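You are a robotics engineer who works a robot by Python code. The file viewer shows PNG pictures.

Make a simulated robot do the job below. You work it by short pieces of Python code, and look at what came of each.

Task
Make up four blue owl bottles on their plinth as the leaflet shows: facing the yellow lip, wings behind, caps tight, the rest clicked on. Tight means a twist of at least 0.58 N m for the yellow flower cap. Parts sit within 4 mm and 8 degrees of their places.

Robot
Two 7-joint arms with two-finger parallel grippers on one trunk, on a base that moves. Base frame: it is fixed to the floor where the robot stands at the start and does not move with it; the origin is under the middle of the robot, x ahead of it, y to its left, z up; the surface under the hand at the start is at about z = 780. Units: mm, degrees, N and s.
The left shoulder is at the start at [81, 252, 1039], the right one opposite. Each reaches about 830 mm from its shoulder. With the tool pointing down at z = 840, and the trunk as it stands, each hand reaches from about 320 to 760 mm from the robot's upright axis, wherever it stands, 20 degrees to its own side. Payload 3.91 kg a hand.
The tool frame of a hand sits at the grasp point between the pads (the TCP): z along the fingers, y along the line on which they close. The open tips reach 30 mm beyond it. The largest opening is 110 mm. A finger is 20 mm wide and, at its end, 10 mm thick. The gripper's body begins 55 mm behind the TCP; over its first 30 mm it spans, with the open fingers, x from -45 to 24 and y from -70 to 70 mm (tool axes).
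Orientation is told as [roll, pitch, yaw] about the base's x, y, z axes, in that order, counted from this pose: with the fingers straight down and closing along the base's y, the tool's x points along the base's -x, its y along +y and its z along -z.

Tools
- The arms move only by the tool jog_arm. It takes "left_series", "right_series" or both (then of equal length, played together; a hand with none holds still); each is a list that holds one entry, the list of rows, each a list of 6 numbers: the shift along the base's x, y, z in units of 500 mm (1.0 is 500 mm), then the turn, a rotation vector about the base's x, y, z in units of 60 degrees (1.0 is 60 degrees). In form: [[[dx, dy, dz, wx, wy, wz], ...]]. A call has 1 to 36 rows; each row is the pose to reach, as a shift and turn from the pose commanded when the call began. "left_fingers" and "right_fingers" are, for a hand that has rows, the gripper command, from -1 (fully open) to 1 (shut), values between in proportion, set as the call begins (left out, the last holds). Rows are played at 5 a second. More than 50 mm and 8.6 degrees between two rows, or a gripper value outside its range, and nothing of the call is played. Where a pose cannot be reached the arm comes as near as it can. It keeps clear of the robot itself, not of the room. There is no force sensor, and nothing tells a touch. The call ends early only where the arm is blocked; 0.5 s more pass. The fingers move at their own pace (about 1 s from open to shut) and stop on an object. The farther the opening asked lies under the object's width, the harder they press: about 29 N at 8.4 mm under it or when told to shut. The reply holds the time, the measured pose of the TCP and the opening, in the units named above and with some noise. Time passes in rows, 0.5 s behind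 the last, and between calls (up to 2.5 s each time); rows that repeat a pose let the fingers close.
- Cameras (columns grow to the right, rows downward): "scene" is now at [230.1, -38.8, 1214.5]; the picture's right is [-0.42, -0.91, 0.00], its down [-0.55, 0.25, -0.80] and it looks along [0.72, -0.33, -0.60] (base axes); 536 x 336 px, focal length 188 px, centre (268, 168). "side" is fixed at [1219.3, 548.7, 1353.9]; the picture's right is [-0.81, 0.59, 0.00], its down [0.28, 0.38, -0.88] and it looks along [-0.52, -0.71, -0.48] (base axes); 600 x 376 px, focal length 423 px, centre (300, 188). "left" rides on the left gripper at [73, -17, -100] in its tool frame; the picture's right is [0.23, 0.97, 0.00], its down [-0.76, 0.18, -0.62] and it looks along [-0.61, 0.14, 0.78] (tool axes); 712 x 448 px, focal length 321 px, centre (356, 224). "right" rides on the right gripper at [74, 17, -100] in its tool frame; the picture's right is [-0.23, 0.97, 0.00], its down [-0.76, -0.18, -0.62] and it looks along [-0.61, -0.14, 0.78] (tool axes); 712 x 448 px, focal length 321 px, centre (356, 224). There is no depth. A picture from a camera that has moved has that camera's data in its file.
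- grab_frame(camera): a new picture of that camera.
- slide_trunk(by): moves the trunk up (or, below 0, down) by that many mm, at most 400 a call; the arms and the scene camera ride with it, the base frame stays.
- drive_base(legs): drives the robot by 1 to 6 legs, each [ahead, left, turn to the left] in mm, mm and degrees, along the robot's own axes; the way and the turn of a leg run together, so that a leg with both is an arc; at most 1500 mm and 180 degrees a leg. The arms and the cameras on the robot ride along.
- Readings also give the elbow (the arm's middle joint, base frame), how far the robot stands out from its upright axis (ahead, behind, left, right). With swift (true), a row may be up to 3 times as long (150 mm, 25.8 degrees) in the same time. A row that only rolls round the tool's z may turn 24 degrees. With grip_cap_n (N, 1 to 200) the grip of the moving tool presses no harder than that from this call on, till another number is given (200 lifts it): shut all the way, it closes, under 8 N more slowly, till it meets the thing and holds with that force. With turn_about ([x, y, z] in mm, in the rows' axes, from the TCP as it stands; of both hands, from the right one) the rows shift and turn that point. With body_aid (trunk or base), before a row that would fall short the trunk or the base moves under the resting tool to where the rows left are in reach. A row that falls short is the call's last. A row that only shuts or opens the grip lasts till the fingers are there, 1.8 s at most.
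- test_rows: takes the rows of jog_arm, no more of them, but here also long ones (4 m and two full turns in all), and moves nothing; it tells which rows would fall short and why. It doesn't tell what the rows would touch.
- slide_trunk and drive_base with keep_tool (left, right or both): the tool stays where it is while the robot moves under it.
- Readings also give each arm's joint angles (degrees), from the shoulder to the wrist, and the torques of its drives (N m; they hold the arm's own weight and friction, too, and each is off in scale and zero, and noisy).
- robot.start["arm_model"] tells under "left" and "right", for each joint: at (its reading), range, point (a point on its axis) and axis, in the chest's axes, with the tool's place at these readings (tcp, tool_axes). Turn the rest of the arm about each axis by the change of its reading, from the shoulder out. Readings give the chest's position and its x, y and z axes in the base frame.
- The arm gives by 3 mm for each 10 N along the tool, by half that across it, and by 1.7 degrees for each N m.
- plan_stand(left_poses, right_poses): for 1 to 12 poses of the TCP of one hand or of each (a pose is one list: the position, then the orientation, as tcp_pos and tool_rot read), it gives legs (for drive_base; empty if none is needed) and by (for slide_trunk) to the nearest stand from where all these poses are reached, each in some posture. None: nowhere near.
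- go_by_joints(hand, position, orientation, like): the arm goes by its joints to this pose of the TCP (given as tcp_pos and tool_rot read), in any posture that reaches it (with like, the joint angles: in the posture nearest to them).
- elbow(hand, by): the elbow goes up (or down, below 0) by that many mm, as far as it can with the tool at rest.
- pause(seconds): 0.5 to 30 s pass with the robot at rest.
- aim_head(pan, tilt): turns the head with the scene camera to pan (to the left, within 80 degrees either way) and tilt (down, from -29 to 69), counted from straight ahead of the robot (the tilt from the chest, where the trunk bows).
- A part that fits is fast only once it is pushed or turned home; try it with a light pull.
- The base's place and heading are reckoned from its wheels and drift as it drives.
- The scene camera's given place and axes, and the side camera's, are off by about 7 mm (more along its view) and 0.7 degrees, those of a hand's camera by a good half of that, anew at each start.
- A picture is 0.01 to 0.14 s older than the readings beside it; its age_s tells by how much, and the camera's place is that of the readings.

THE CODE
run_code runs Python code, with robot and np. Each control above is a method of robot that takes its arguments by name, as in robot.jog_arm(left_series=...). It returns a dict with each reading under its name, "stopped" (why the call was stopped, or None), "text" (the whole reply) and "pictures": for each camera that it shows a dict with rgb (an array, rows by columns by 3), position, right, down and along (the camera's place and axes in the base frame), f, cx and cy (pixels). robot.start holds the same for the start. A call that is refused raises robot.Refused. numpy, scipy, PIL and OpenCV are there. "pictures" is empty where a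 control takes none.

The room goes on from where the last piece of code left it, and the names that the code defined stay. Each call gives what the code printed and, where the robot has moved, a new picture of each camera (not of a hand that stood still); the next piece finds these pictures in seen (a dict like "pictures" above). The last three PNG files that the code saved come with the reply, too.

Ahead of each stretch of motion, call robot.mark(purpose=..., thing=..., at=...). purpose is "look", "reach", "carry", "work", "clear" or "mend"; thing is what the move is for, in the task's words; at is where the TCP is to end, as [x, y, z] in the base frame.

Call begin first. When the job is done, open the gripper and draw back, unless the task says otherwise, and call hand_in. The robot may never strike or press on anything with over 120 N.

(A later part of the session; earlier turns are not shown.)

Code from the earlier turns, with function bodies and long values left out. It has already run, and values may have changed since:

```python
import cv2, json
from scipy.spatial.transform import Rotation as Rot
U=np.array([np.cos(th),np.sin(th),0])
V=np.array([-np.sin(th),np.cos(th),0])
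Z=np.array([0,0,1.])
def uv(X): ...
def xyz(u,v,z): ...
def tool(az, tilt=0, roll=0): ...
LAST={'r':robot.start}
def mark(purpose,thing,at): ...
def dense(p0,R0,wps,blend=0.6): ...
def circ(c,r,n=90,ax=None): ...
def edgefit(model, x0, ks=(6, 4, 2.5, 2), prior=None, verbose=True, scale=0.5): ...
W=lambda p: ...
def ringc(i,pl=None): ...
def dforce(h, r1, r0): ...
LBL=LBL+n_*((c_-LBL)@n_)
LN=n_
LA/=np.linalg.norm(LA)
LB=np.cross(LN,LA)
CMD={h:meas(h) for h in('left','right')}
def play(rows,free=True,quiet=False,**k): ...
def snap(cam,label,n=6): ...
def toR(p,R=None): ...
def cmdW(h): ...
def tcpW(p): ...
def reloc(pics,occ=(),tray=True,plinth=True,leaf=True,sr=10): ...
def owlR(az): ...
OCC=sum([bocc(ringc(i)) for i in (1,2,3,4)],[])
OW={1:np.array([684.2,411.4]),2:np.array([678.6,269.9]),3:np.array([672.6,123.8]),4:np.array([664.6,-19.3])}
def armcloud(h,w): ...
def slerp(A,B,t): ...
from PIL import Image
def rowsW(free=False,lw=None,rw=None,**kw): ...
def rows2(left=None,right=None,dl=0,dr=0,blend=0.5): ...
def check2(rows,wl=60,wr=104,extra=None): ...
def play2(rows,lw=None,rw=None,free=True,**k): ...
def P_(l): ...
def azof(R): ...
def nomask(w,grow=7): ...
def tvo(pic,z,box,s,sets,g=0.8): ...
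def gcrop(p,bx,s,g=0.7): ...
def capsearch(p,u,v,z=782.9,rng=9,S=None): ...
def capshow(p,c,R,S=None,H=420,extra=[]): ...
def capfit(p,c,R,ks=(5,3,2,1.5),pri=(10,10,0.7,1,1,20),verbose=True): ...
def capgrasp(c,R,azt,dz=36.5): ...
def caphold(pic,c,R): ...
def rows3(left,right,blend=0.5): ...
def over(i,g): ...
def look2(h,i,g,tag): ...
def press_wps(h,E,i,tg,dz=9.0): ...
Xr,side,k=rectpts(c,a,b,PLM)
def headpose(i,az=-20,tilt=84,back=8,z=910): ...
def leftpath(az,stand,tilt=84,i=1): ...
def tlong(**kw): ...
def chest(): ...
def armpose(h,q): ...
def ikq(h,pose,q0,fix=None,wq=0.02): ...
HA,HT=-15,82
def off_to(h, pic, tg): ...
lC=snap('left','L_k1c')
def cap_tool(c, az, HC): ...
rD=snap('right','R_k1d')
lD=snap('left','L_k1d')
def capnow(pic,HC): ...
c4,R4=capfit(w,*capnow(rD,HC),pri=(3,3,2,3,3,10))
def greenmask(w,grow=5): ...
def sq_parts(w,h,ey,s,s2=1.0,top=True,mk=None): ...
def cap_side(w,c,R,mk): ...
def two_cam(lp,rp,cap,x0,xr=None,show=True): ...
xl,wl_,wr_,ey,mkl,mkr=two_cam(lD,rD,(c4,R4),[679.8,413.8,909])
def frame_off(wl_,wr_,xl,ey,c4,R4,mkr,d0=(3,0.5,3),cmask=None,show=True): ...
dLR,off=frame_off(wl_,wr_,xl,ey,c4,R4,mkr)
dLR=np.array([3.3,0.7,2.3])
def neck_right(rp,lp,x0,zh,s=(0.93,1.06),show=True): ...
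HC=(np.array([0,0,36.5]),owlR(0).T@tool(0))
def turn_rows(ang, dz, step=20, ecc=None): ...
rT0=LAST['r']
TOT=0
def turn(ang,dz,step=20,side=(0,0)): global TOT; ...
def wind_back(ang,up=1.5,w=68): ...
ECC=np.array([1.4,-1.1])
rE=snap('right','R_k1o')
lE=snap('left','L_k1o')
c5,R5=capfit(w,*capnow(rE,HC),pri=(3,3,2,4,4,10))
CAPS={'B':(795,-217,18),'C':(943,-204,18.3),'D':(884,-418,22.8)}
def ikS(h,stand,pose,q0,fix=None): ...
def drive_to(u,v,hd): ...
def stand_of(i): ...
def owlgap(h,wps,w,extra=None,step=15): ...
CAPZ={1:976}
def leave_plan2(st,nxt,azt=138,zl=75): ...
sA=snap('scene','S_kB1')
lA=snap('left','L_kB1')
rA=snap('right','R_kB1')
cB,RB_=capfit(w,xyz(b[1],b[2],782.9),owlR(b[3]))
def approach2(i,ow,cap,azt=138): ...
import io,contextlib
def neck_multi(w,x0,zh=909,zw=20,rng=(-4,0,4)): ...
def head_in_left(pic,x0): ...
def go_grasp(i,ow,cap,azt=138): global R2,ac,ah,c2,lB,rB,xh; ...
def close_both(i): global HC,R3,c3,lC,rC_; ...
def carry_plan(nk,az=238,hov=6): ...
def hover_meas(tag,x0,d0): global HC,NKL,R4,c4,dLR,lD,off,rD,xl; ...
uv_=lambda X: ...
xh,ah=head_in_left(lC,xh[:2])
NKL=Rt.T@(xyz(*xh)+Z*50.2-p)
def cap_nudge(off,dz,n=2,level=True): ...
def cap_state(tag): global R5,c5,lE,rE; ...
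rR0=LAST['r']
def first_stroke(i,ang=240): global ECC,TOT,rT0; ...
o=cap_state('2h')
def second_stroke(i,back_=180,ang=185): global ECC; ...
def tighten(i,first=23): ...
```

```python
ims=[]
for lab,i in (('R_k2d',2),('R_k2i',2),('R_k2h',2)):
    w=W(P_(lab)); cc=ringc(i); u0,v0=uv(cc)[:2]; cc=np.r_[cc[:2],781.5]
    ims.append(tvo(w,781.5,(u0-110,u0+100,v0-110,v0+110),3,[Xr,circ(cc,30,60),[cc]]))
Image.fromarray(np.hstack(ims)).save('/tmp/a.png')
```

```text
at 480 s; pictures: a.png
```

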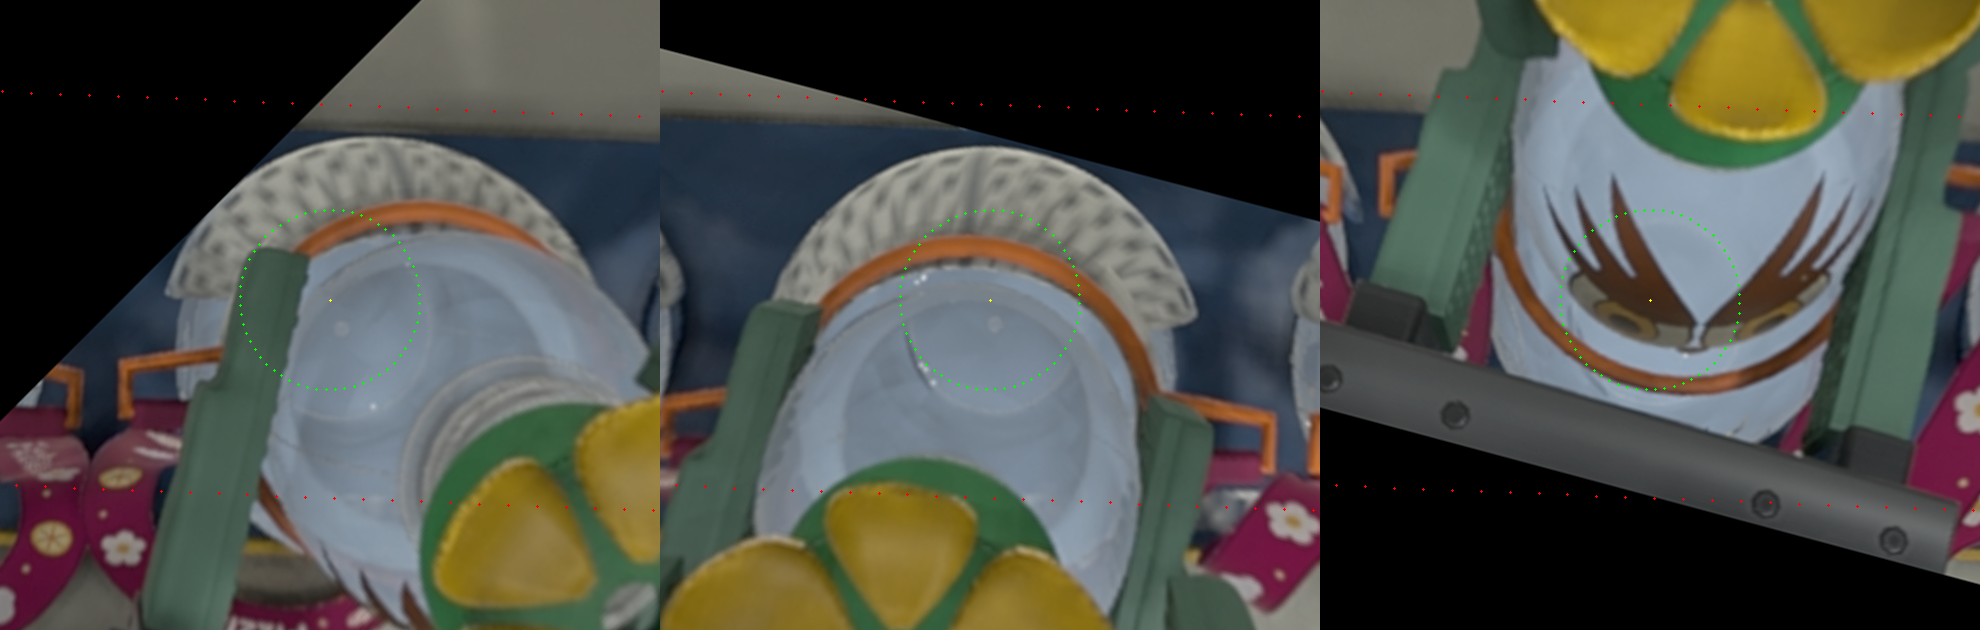

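```python
def leave_owl(i,st,nxt,azt=138):
    CAPZ[i]=976
    pr,Rr=cmdW('right')
    mark('clear','owl bottle %d and its cap: let go'%i,toR(pr+Z*25))
    r=rowsW(right=[(pr,Rr),(pr+Z*10,Rr),(pr+Z*25,Rr)],rw=68)
    wl,wr=leave_plan2(st,nxt,azt); rows=rows2(wl,wr,dl=2); check2(rows,92,68); owlgap('right',wr,68)
    return rows,wr
st=stand_of(3); rows,wr=leave_owl(2,st,CAPS['C'])
```

```text
right at [ 673.8  257.8 1004.9] lag [-0.1 -2.7 -2.1] [-0.2 -0.  -0.2] w 68.1 q [154, 41, -99, 110, 114, -94, 126] tq [14.25, -3.18, 6.27, -2.84, 0.08, -0.46, 0.02]
28 rows; hand-hand [50, 62, 74, 71, 60, 59, 66, 75, 84, 92, 103, 116, 132, 150, 168, 182, 198, 216, 235, 254, 271, 291, 307, 321, 337, 345, 349, 350]
every row is in reach
right to owls [3, 4, 11, 21, 26, 28, 30, 33, 36, 40, 45, 52, 62, 73, 80, 79, 78, 79, 83, 89, 98, 109, 121, 132, 143, 147, 152, 150, 146, 145, 148, 153, 161, 166, 167, 167, 167]
at 481 s; pictures: scene, right, side
```

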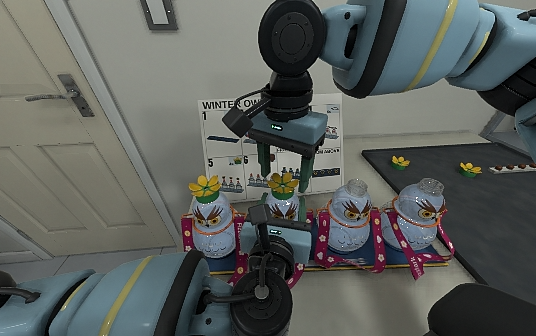

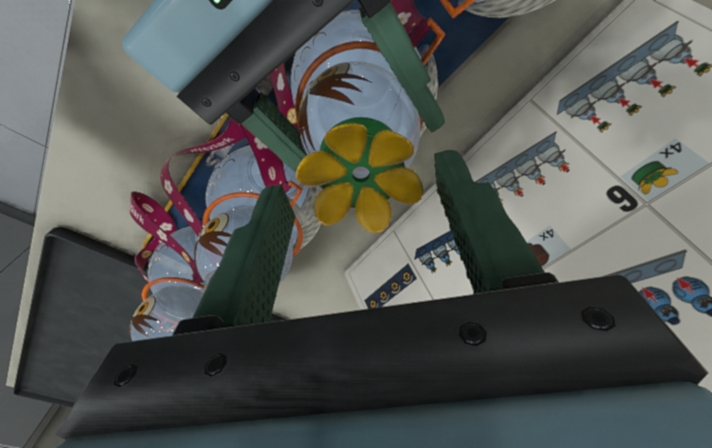

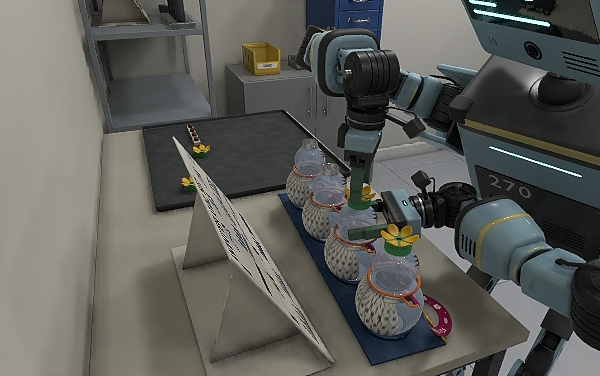

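```python
print(uv(LBL),uv(LBL+LA*420),uv(LBL+LA*420+LB*297),uv(LBL+LB*297),uv(LN*100))
def leafgap(h,wps,w,step=15,start=None):
    A=dense(*(start or cmdW(h)),wps,0.5)[::step]; cl=armcloud(h,w); m=[]
    for a in A:
        Y=a[:3]+cl@Rot.from_quat(a[3:]).as_matrix().T-LBL; x,y,z=Y@LA,Y@LB,Y@LN
        m.append(int(np.sqrt(np.maximum(np.maximum(-5-x,x-425),0)**2+np.maximum(y-302,0)**2+np.maximum(z,0)**2).min()))
    print('leaflet',m)
leafgap('right',wr,68)
pr,Rr=cmdW('right'); e=wr[-1]
wr2=[(np.r_[pr[:2],1032],Rr,20),(xyz(700,190,1048),slerp(Rr,e[1],0.22)),(xyz(790,10,1045),slerp(Rr,e[1],0.62)),(xyz(900,-62,975),slerp(Rr,e[1],0.88)),(e[0]+Z*25-U*5,slerp(Rr,e[1],0.98)),(e[0],e[1],25)]
leafgap('right',wr2,68); owlgap('right',wr2,68); print(uv(e[0]))
```

```text
[804.6 459.8 786.7] [835.5  40.9 786.7] [ 983.6   51.8 1043.9] [ 952.7  470.7 1043.9] [-86.4  -6.4  50. ]
leaflet [190, 191, 195, 199, 198, 195, 192, 190, 188, 185, 182, 173, 162, 151, 140, 130, 119, 109, 99, 90, 81, 72, 63, 55, 48, 40, 32, 25, 25, 21, 17, 20, 25, 28, 30, 31, 32]
leaflet [190, 191, 195, 201, 203, 204, 205, 207, 208, 210, 211, 206, 196, 188, 179, 170, 162, 154, 146, 138, 131, 126, 120, 110, 97, 86, 77, 71, 68, 62, 57, 50, 42, 36, 33, 32, 32]
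right to owls [3, 4, 11, 22, 27, 29, 32, 34, 36, 39, 42, 48, 56, 60, 56, 54, 53, 54, 59, 67, 76, 82, 79, 79, 85, 94, 105, 115, 120, 128, 137, 146, 155, 164, 168, 167, 167]
[941.  -54.9 894.5]
at 481 s; pictures: none, as the robot has not moved
```

```python
e=(e[0]-V*20,e[1])
wr2=[(np.r_[pr[:2],1032],Rr,20),(xyz(700,190,1048),slerp(Rr,e[1],0.22)),(xyz(790,0,1045),slerp(Rr,e[1],0.62)),(xyz(900,-75,975),slerp(Rr,e[1],0.88)),(e[0]+Z*25-U*5,slerp(Rr,e[1],0.98)),(e[0],e[1],25)]
wl,_=leave_plan2(st,CAPS['C']); rows=rows2(wl,wr2,dl=2); check2(rows,92,68); leafgap('right',wr2,68)
mark('reach','yellow flower cap for owl bottle 3',toR(e[0]))
r=play2(rows,lw=92)
lF=snap('left','L_k2p')
def arrive(i,k):
    global sA,lA,rA,cB,RB_
    r=drive_to(*stand_of(i))
    sA=snap('scene','S_k%da'%i); lA=snap('left','L_k%da'%i); rA=snap('right','R_k%da'%i)
    cams=reloc([sA,lA],occ=OCC,tray=False,sr=16)
    w=W(rA); b=capsearch(w,*CAPS[k][:2]); cB,RB_=capfit(w,xyz(b[1],b[2],782.9),owlR(b[3]))
    Image.fromarray(capshow(w,cB,RB_)).save('/tmp/b.png')
    return neck_multi(W(lA),OW[i])
mark('reach','yellow flower cap for owl bottle 3',toR(xyz(943,-224,894)))
x=arrive(3,'C')
```

```text
28 rows; hand-hand [50, 62, 72, 71, 60, 53, 40, 43, 53, 65, 81, 101, 122, 143, 163, 183, 205, 224, 244, 266, 290, 310, 330, 346, 356, 362, 363, 363]
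every row is in reach
leaflet [190, 191, 195, 201, 203, 204, 205, 207, 208, 210, 211, 206, 197, 188, 179, 170, 162, 154, 146, 139, 133, 128, 123, 114, 103, 93, 86, 81, 77, 72, 69, 64, 58, 55, 53, 52, 52]
  left at [ 634.1  270.4 1008.7] lag [ 2.5  0.4 -1.9] [-0.1  0.  -0. ] w 92.3 q [118, 1, -88, 124, 5, -88, -95] tq [12.56, -1.38, 7.69, 0.94, -1.02, 0.0, 0.1]
  right at [937.8 -92.2 894.2] lag [ 0.2 -1.3 -0.3] [-0.  -0.1 -0. ] w 68.1 q [130, 54, -94, 42, 91, -94, -130] tq [17.01, -2.49, 4.86, 0.92, -0.02, -0.29, 0.13]
base (array([179.8, 135.9]), np.float64(20.49524397982672)) stopped None
   S_k3a pts 59 0.23 edges 21 0.44 shift [-0.6 -0.5  0.7] [0.09, -0.06, -0.12]
   L_k3a pts 77 0.31 edges 0  shift [ 0.6  0.5 -1.3] [0.02, 0.07, 0.1]
epoch 15 [6.57, 5.79, 0.91] base (array([181.5, 135.1]), np.float64(20.31050542061713))
fit n 249 med 0.2 inl 0.99
cap [ 939.7 -204.3  783.1] az 18.1 up [ 0.3 -0.3]
[(104, [672.9, 124.2, 909.0]), (98, [671.8, 125.1, 909.0]), (86, [671.6, 125.1, 909.0])]
at 489 s; pictures: scene, right, left, side, b.png, a.png
```

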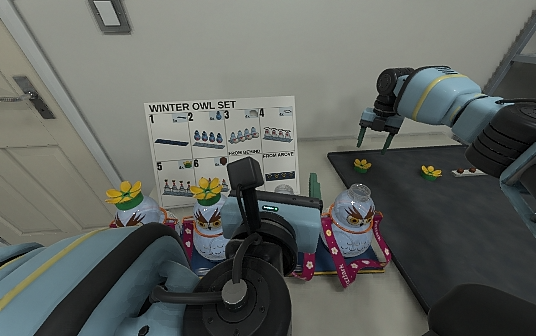

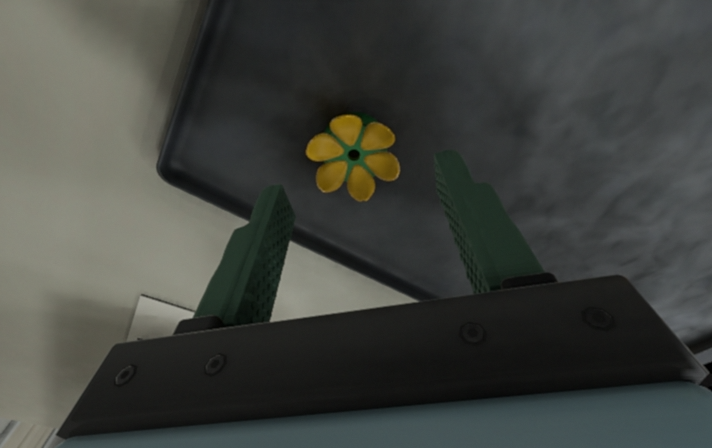

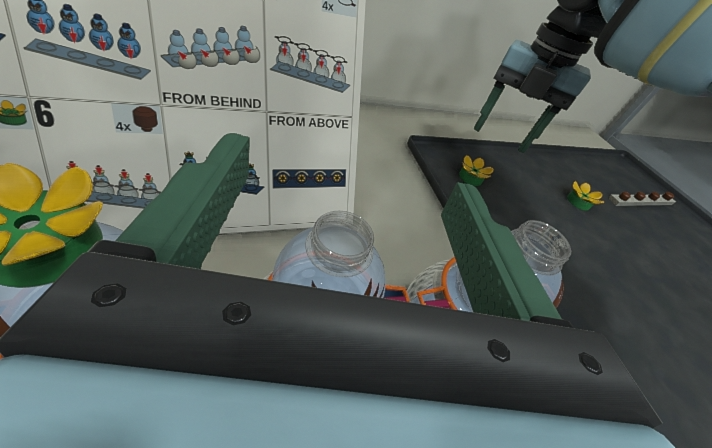

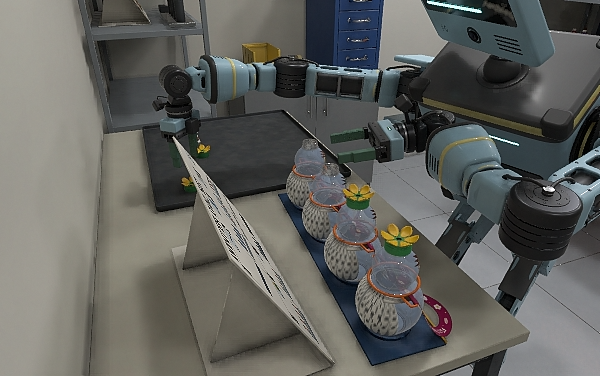

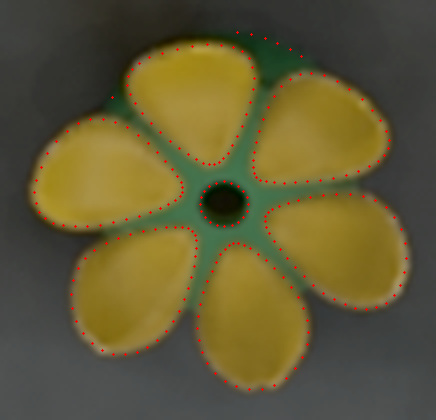

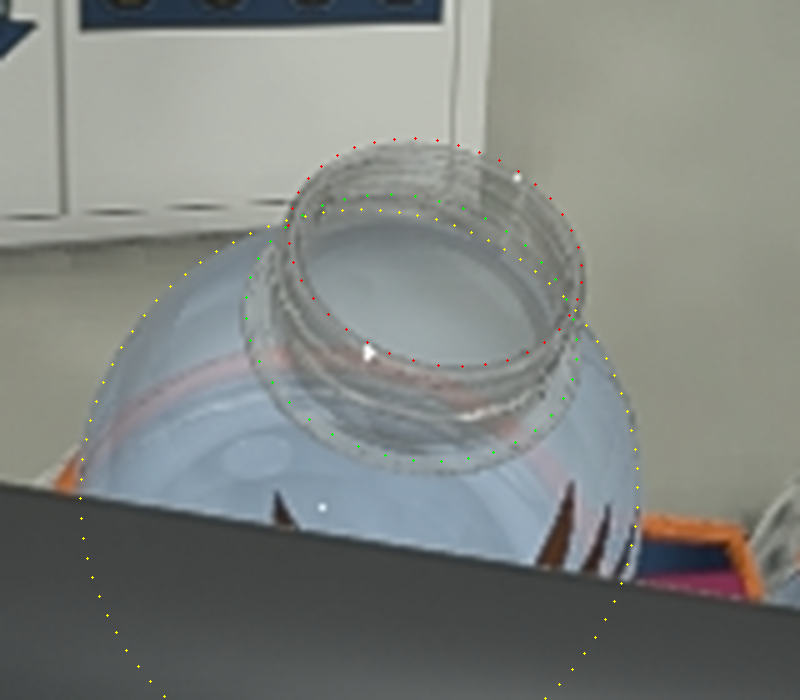

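```python
def approach2(i,ow,cap,azt=138):
    ph,Rh=off_to('left',lA,(xyz(*ow,909)-tool(HA,HT,180)[:,2]*7,tool(HA,HT,180)))
    wl=[(ph-Rh[:,2]*10+Z*38,Rh,22),(ph,Rh,12)]
    gp,gR=off_to('right',rA,capgrasp(*cap,azt))
    wr=[(gp+Z*40,gR,16),(gp,gR,10)]
    return wl,wr
wl,wr=approach2(3,(671.7,125),(cB,RB_)); check2(rows3(wl,wr),92,68); owlgap('left',wl,92,step=10)
go_grasp(3,(671.7,125),(cB,RB_))
```

```text
9 rows; hand-hand [361, 352, 341, 332, 328, 326, 324, 322, 322]
every row is in reach
left to owls [33, 33, 30, 23, 15, 11, 12, 13, 14, 11, 9, 6, 1, 0, 0, 0, 0]
  left at [663.1 119.1 909.9] lag [-0.6  0.7 -0.1] [-0.   0.  -0.2] w 92.3 q [110, 0, -98, 114, -8, -80, -90] tq [13.43, -2.64, 8.09, 2.45, -1.07, -0.05, 0.02]
  right at [ 933.5 -216.6  819.4] lag [ 0.4  0.4 -0.2] [-0.1 -0.2  0.3] w 68.9 q [121, 56, -92, 48, 92, -86, -126] tq [16.58, -0.86, 5.0, 1.0, 0.0, -0.36, 0.14]
fit n 185 med 0.29 inl 0.83
cap [ 939.9 -204.5  783.2] az 17.7 up [-0.3 -0.2]
cap in tool [ 0.2  0.4 36.3] axis [0.  0.3] yaw 0.6
[(122, [669.3, 125.4, 909.8]), (122, [669.3, 125.4, 909.8]), (87, [674.7, 124.1, 907.8])]
head [669.3 125.4 909.8] in left tool [0.6 0.6 5.1]
at 492 s; pictures: scene, right, left, side, a.png
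```

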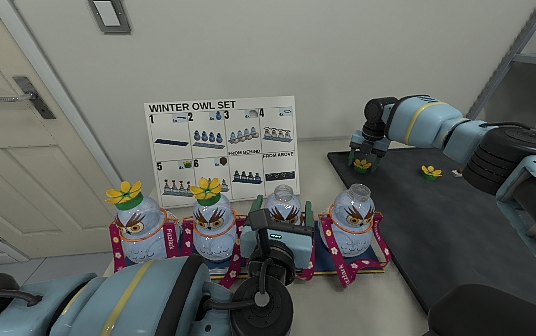

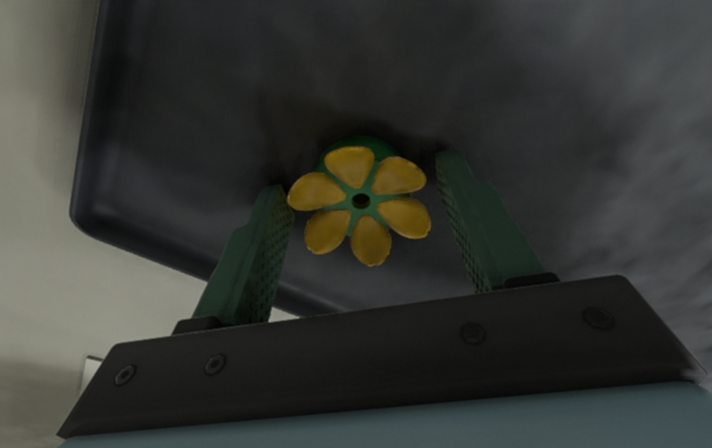

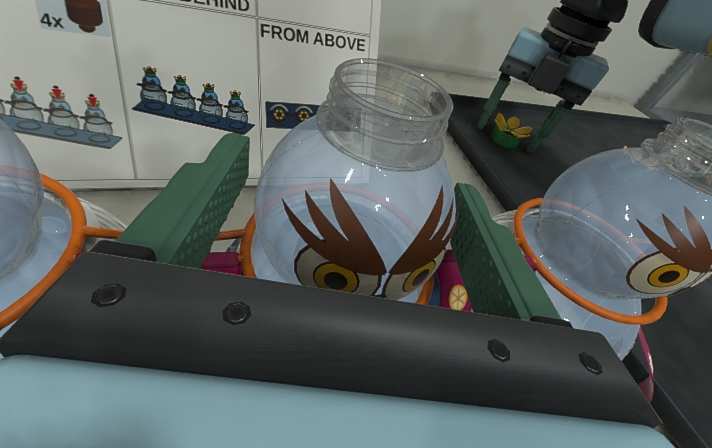

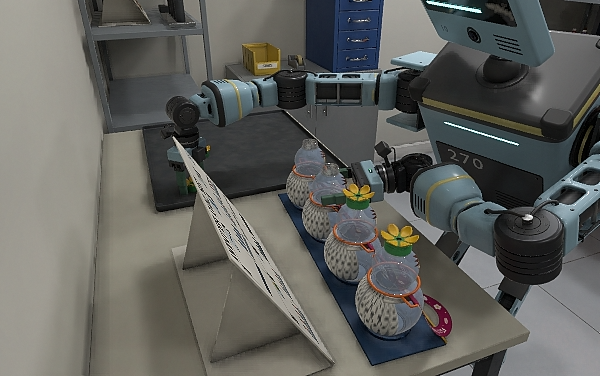

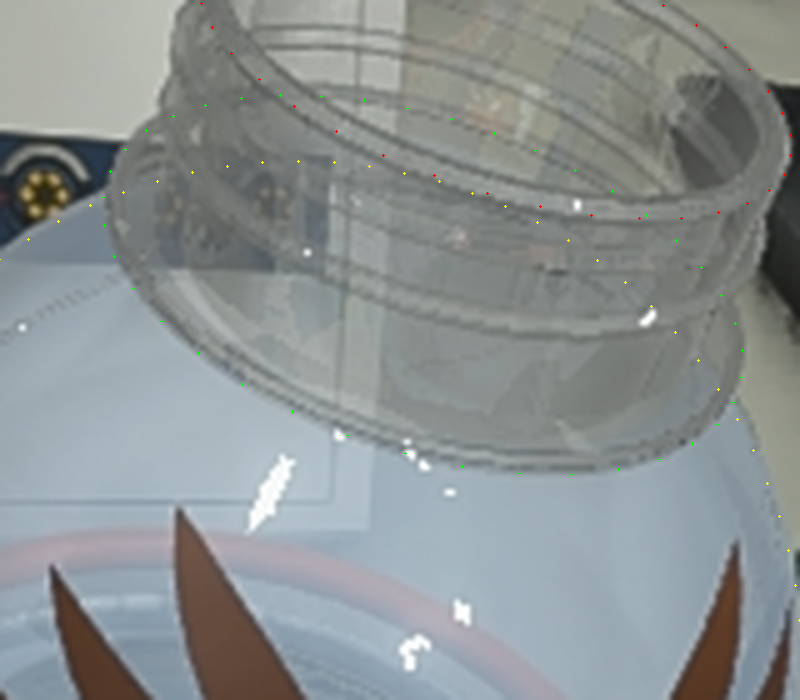

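```python
def fetch(i):
    global xh,ah,NKL,wr,rows
    close_both(i)
    xh,ah=head_in_left(lC,xh[:2]); p,Rt=tcpW(lC); NKL=Rt.T@(xyz(*xh)+Z*50.2-p); OW[i]=xh[:2].copy()
    wr=carry_plan(xyz(*(xh-np.array([1.8,0.9,2.0])))+Z*50.2,hov=5.5); rows=rows2(None,wr); check2(rows,72,48); owlgap('right',wr,48,circ([0,0,36.5],22,20)); leafgap('right',wr,48)
fetch(3)
```

```text
left at [663.  117.1 910.4] lag [-0.4 -0.7  0.2] [0.1 0.  0. ] w 73.0 q [110, 0, -98, 114, -8, -80, -90] tq [13.1, -3.37, 8.04, 2.07, -0.99, -0.07, 0.14]
  right at [ 932.6 -217.9  819.8] lag [-0.6 -0.2  0.1] [-0.1 -0.2 -0.3] w 48.2 q [121, 56, -92, 48, 92, -86, -125] tq [16.36, -0.2, 5.07, 0.58, 0.02, -0.36, 0.05]
fit n 151 med 0.21 inl 0.89
cap [ 939.9 -205.4  783.4] az 17.3 up [-0.9 -0.5]
cap in tool [ 0.6 -0.4 36.4] axis [-0.1  0.9] yaw 0.6
[(105, [669.7, 124.1, 910.1]), (104, [669.7, 124.1, 910.0]), (103, [669.7, 124.2, 910.1])]
head [669.7 124.1 910.1] in left tool [ 0.4 -0.2  5.6]
20 rows; hand-hand [327, 330, 330, 319, 308, 294, 276, 252, 226, 193, 162, 135, 115, 104, 92, 56, 37, 36, 35, 34]
every row is in reach
right to owls [216, 216, 216, 216, 215, 214, 213, 205, 190, 177, 168, 162, 146, 123, 102, 85, 72, 66, 64, 51, 39, 32, 23, 14, 6, 1]
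leaflet [170, 170, 171, 172, 172, 169, 157, 148, 143, 135, 131, 134, 136, 137, 137, 141, 148, 160, 177, 192, 202, 211, 213, 210, 205, 203]
at 493 s; pictures: scene, right, left, side, a.png
```

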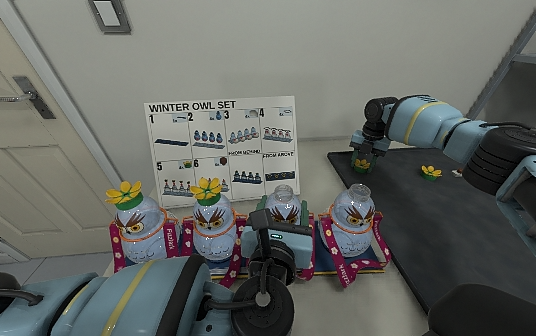

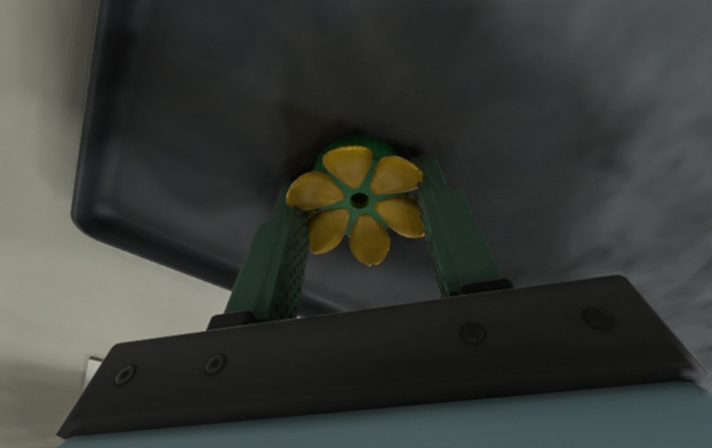

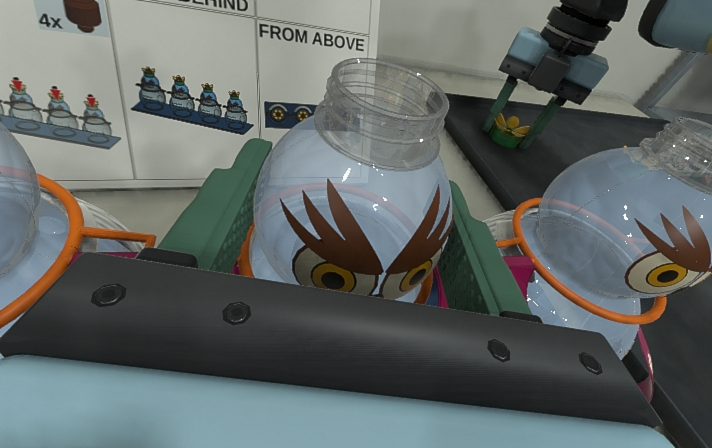

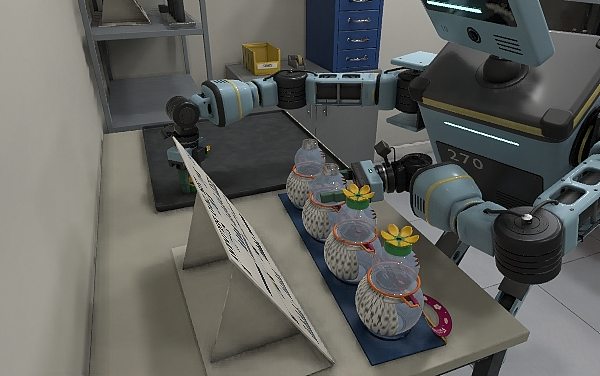

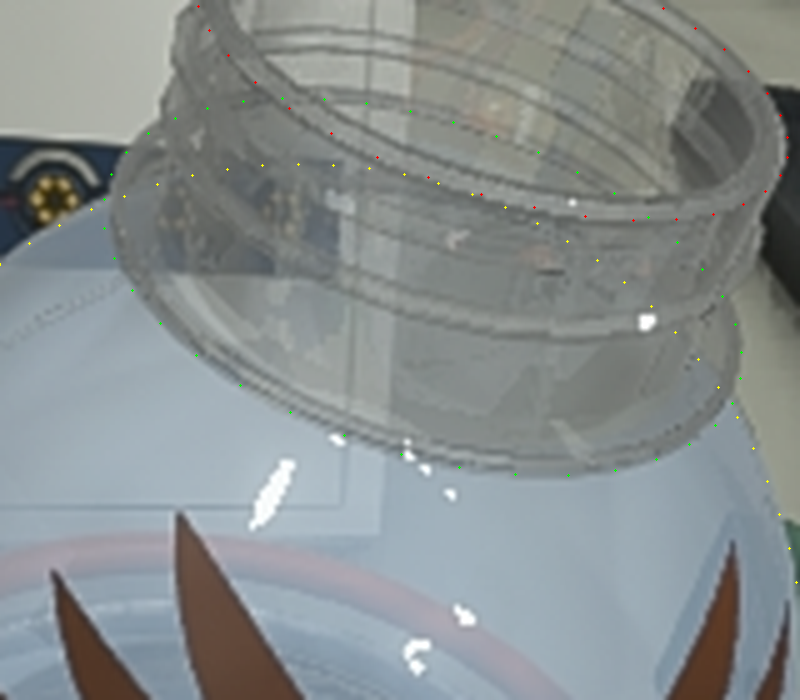

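```python
mark('carry','yellow flower cap to owl bottle 3',toR(wr[-1][0]))
r=play2(rows)
hover_meas('3d',xh,(1.8,0.9,2.0))
```

```text
right at [665.6 113.3 999.9] lag [-0.6 -1.2 -0.3] [ 0.  -0.  -0.2] w 48.2 q [140, 43, -83, 113, 108, -103, -145] tq [14.04, -2.84, 6.41, -1.27, -0.05, -0.24, 0.07]
fit n 143 med 0.29 inl 0.82
cap [667.1 122.  962.8] az 117.4 up [-0.2  0.4]
cap in tool [ 0.  -0.5 37.1] axis [0.2 0.5] yaw 0.4
fit n 78 med 0.46 inl 0.58
left frame - right frame [0.05, 1.27, -3.33]
cap base from neck top [-2.7 -0.7 -0.6]
at 497 s; pictures: scene, right, side, a.png
```

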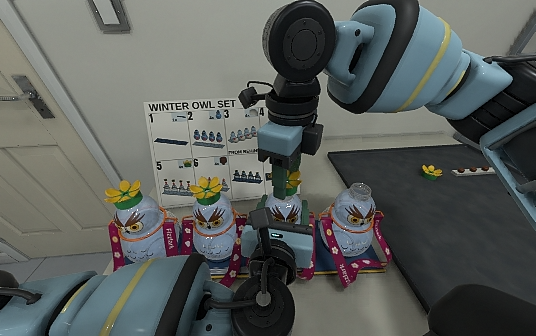

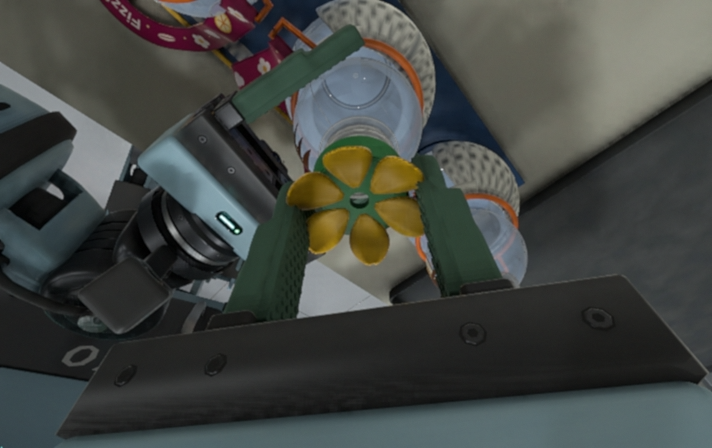

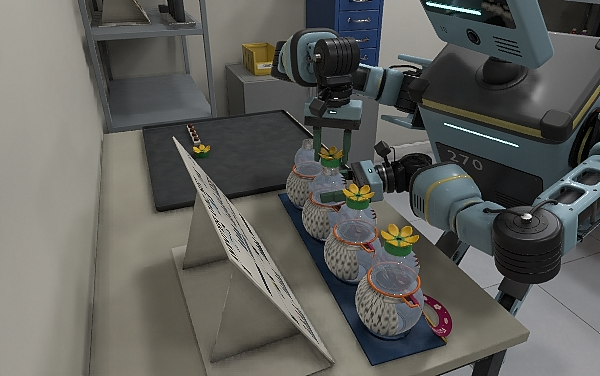

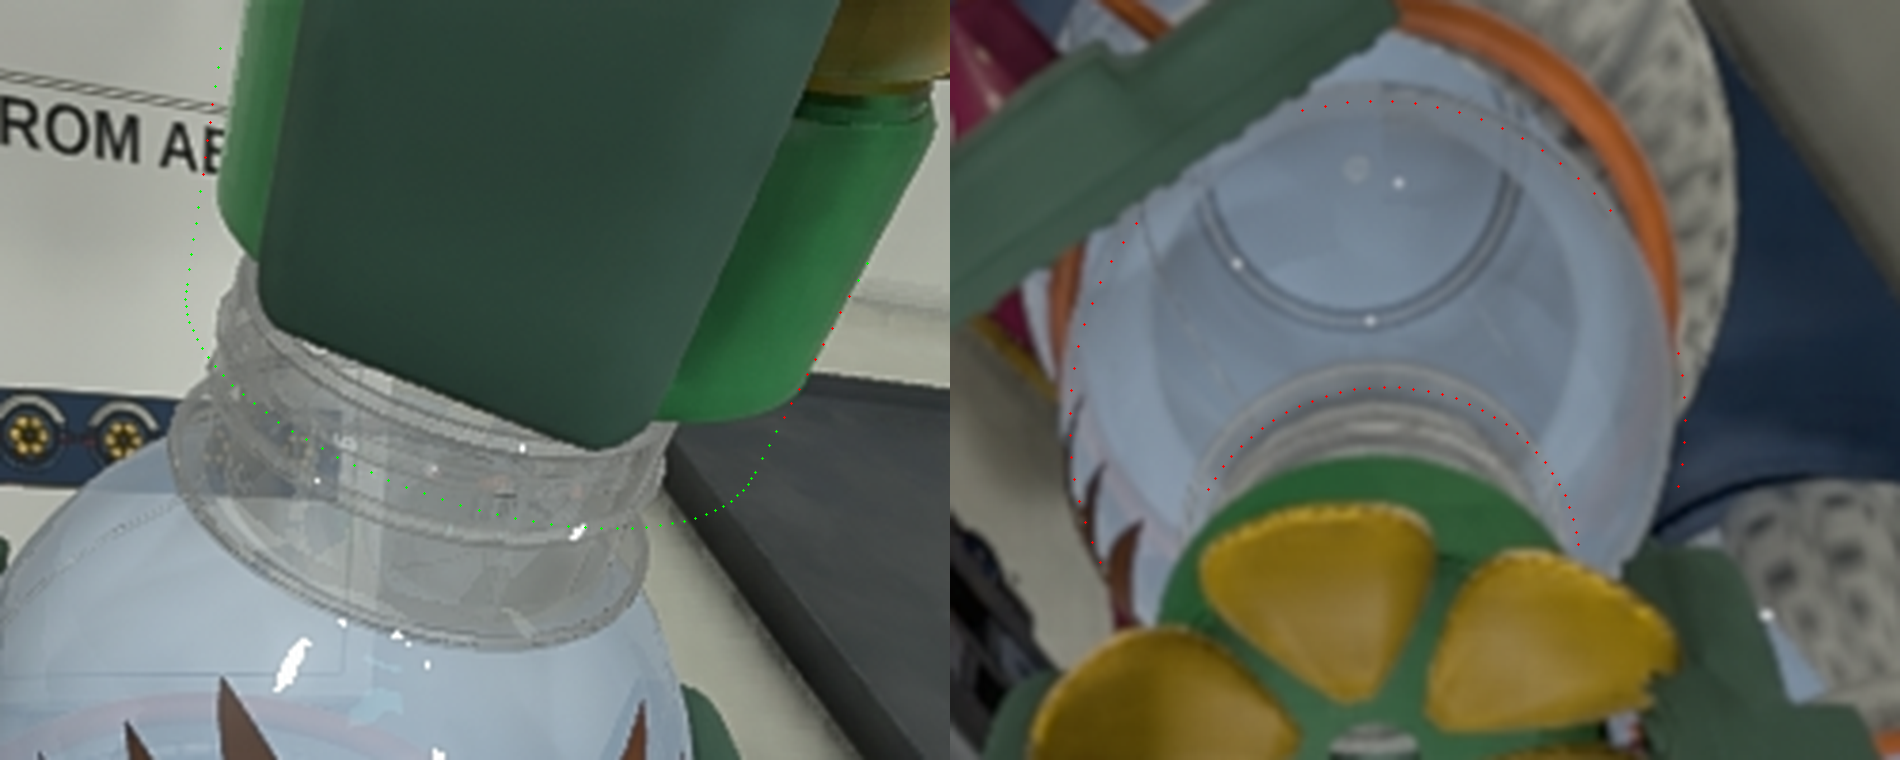

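```python
def cap_left(wl,c,R,d0):
    a=np.asarray(wl['rgb'],float); mkc=cv2.dilate(((a[...,1]-a[...,2]>18)&(a[...,1]-a[...,0]>18)).astype(np.uint8),np.ones((9,9),np.uint8)); res=[]
    for dv in (-2,0,2):
        for dz in (-1.5,0,1.5):
            s=io.StringIO(); x0=np.array(d0)+[0,dv,dz]
            with contextlib.redirect_stdout(s): d=edgefit(lambda d:[cap_side(wl,c+xyz(*d),R,mkc)],x0,ks=(9,5,3,2,1.5),prior=lambda d:(d-np.array(d0))*0.4)
            t=s.getvalue().split(); res.append((float(t[-1])*int(t[2]),d))
    res.sort(key=lambda a:-a[0]); print([(round(a),np.round(b,1).tolist()) for a,b in res[:2]]); return res[0][1]
def hover_fit(d0):
    global xl,dLR,off
    p,Rt=tcpW(lD); xl=np.r_[uv_(p+Rt@NKL-Z*50.2),1,1]
    wl_,wr_=W(lD),W(rD); mkr=nomask(wr_,5)&(1-greenmask(wr_))
    d=cap_left(wl_,c4,R4,d0); dLR,off=frame_off(wl_,wr_,xl,Rt[:,1],c4,R4,mkr,d0=d)
def hover_meas(tag,x0,d0):
    global rD,lD,c4,R4,HC
    rD=snap('right','R_k'+tag); lD=snap('left','L_k'+tag)
    c4,R4=capfit(W(rD),*capnow(rD,HC),pri=(3,3,2,3,3,10)); HC=caphold(rD,c4,R4); hover_fit(d0)
hover_fit((1.8,0.9,2.0))
```

```text
[(45, [1.8, -0.2, 3.1]), (45, [1.8, -0.2, 3.1])]
fit n 120 med 0.42 inl 0.7
left frame - right frame [1.47, -0.01, 3.27]
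cap base from neck top [-1.3 -2.   6. ]
at 497 s; pictures: a.png
```

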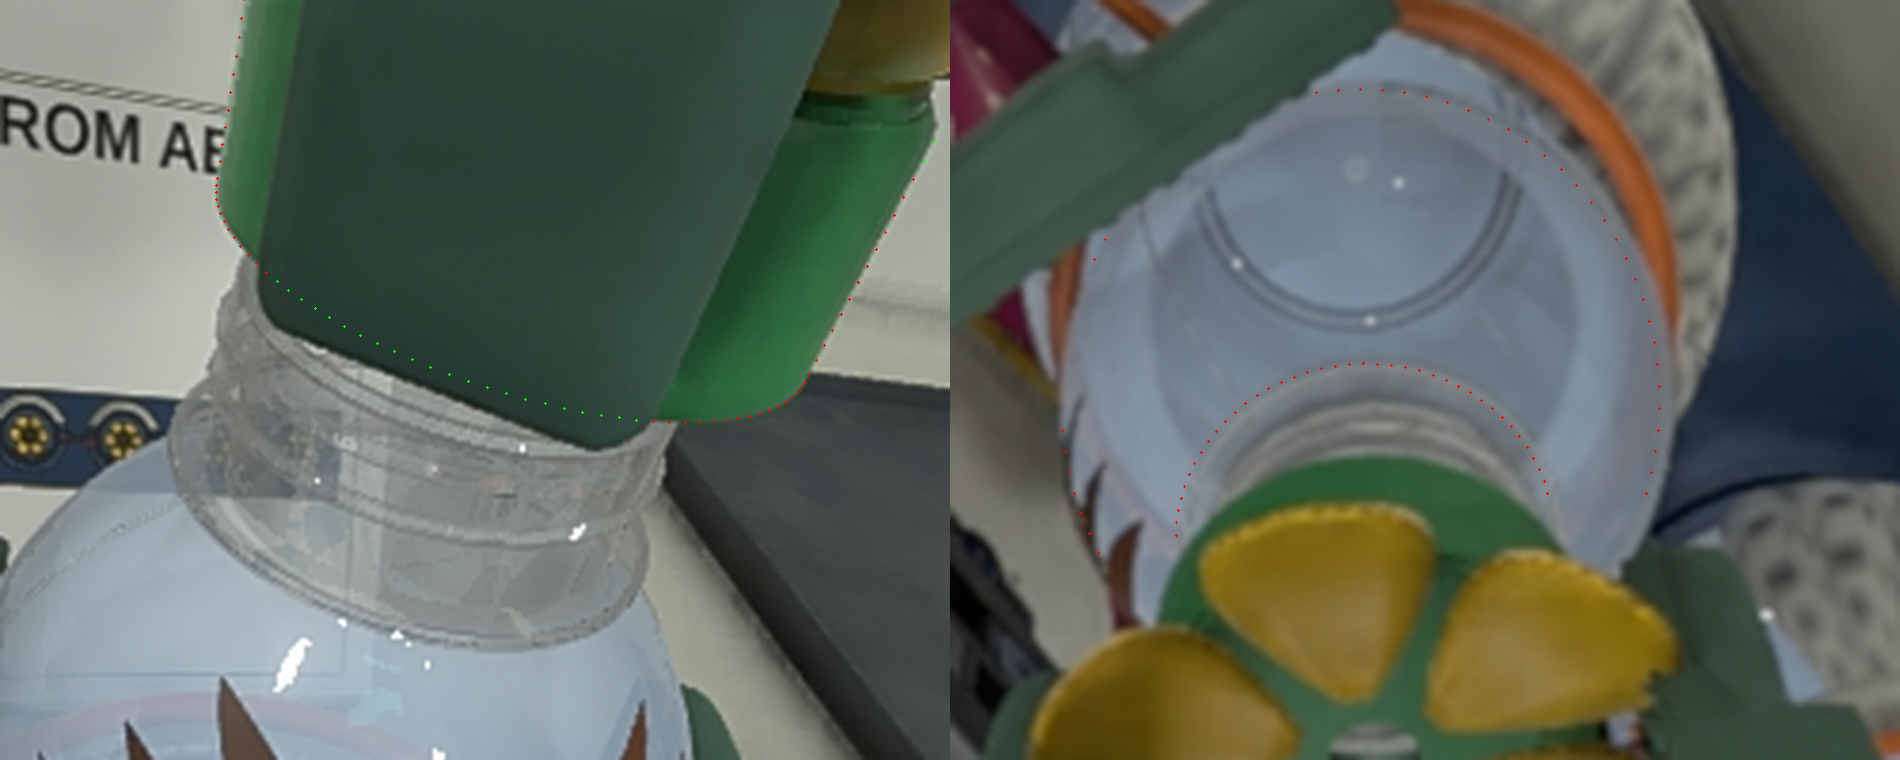

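```python
mark('carry','yellow flower cap: set on the neck of owl bottle 3',toR(cmdW('right')[0]-Z*13))
r=cap_nudge(np.array([-1.4,-1.5]),off[2]-2.0)
hover_meas('3e',xh,dLR)
```

```text
right at [668.1 115.  995.7] lag [ 0.6 -0.3 -0.4] [-0.3  0.3 -0.1] w 48.2 q [140, 42, -83, 112, 108, -102, -145] tq [14.61, -1.39, 6.47, -1.88, 0.07, -0.47, 0.04]
fit n 143 med 0.28 inl 0.8
cap [669.2 123.5 958.6] az 117.5 up [0.3 0.3]
cap in tool [ 0.1 -0.5 37.1] axis [0.2 0.6] yaw 0.4
[(53, [2.5, 0.2, 2.4]), (53, [2.5, 0.2, 2.4])]
fit n 113 med 0.32 inl 0.72
left frame - right frame [2.13, 0.35, 2.66]
cap base from neck top [ 1.4 -0.1  1.1]
at 498 s; pictures: scene, right, side, a.png
```

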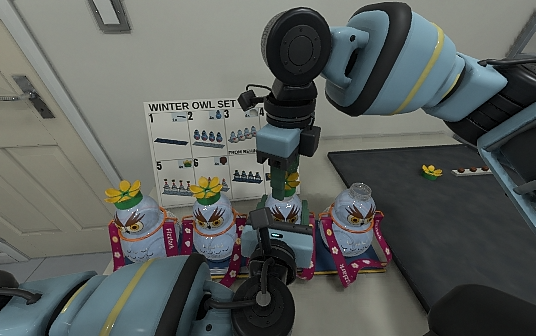

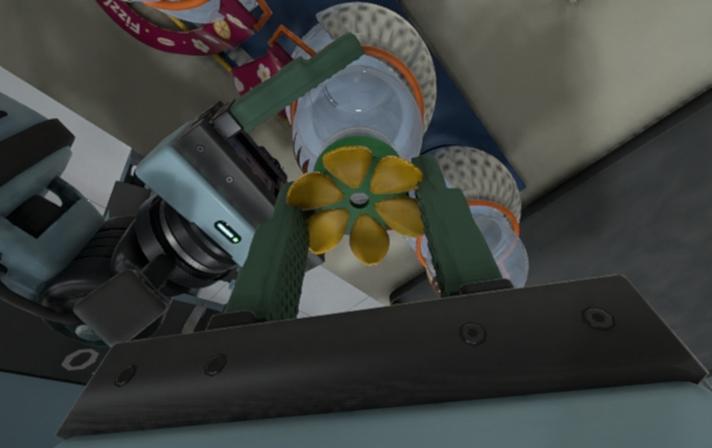

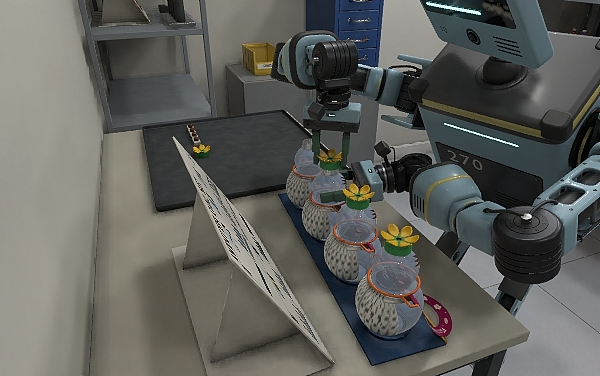

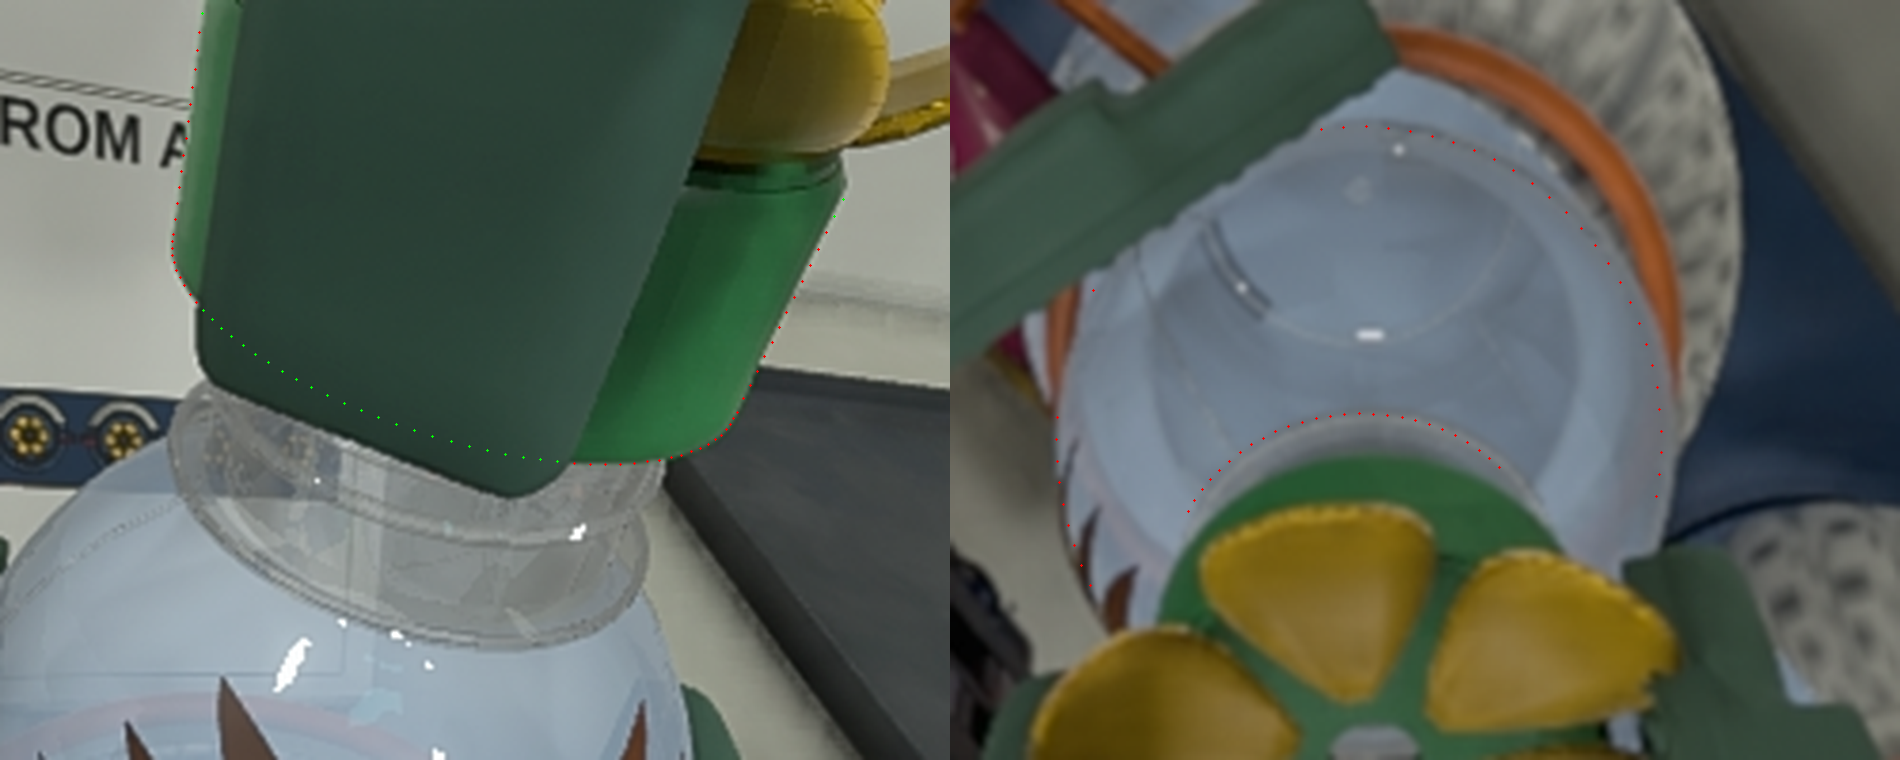

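```python
def set_on(i,corr):
    global rR0,o
    rR0=LAST['r']
    r=cap_nudge(np.array(corr),off[2]+3.0,n=2,level=False); print(dforce('right',r,rR0))
    o=cap_state('%df'%i)
    if o[2]<-1.6 and np.degrees(np.arccos(R5[2,2]))<2.2:
        pc,Rc=cmdW('right'); dz=8.5+o[2]
        r=rowsW(right=[(pc-xyz(o[0]-0.4,o[1],0)*0.5-Z*dz*k/2,Rc) for k in (1,2)]); print(dforce('right',r,rR0))
        o=cap_state('%dg'%i)
set_on(3,(0.5,0))
```

```text
right at [667.5 115.3 992.4] lag [ 0.5 -0.   0.4] [-0.3  0.2 -0.1] w 48.2 q [139, 42, -83, 112, 107, -102, -145] tq [14.4, -1.68, 6.6, -1.24, 0.0, -0.32, 0.16]
[-2.1  0.1 -1.1  0.1 -0.4 -0.1]
fit n 143 med 0.31 inl 0.81
cap [668.5 123.7 955.2] az 117.4 up [0.4 0.3]
cap in tool [-0.  -0.6 37.2] axis [0.2 0.6] yaw 0.5
fit n 55 med 0.13 inl 0.95
d [3.2 0.1 2.7] cap base from neck top [ 1.8 -0.1 -2.3]
  right at [666.5 115.3 987.2] lag [ 0.1 -0.1  1.5] [-0.4  0.1 -0.1] w 48.2 q [139, 42, -83, 113, 107, -102, -145] tq [13.14, -3.21, 5.73, -0.17, 0.1, 0.31, 0.11]
[-4.4  3.2 -5.5  0.2 -0.8 -0.1]
fit n 144 med 0.28 inl 0.81
cap [667.6 123.5 950. ] az 117.5 up [0.2 0.7]
cap in tool [-0.1 -0.5 37.2] axis [0.4 0.5] yaw 0.3
fit n 55 med 0.14 inl 0.98
d [2.7 0.8 2.6] cap base from neck top [ 0.6 -0.1 -7.4]
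at 499 s; pictures: scene, right, side, a.png
```

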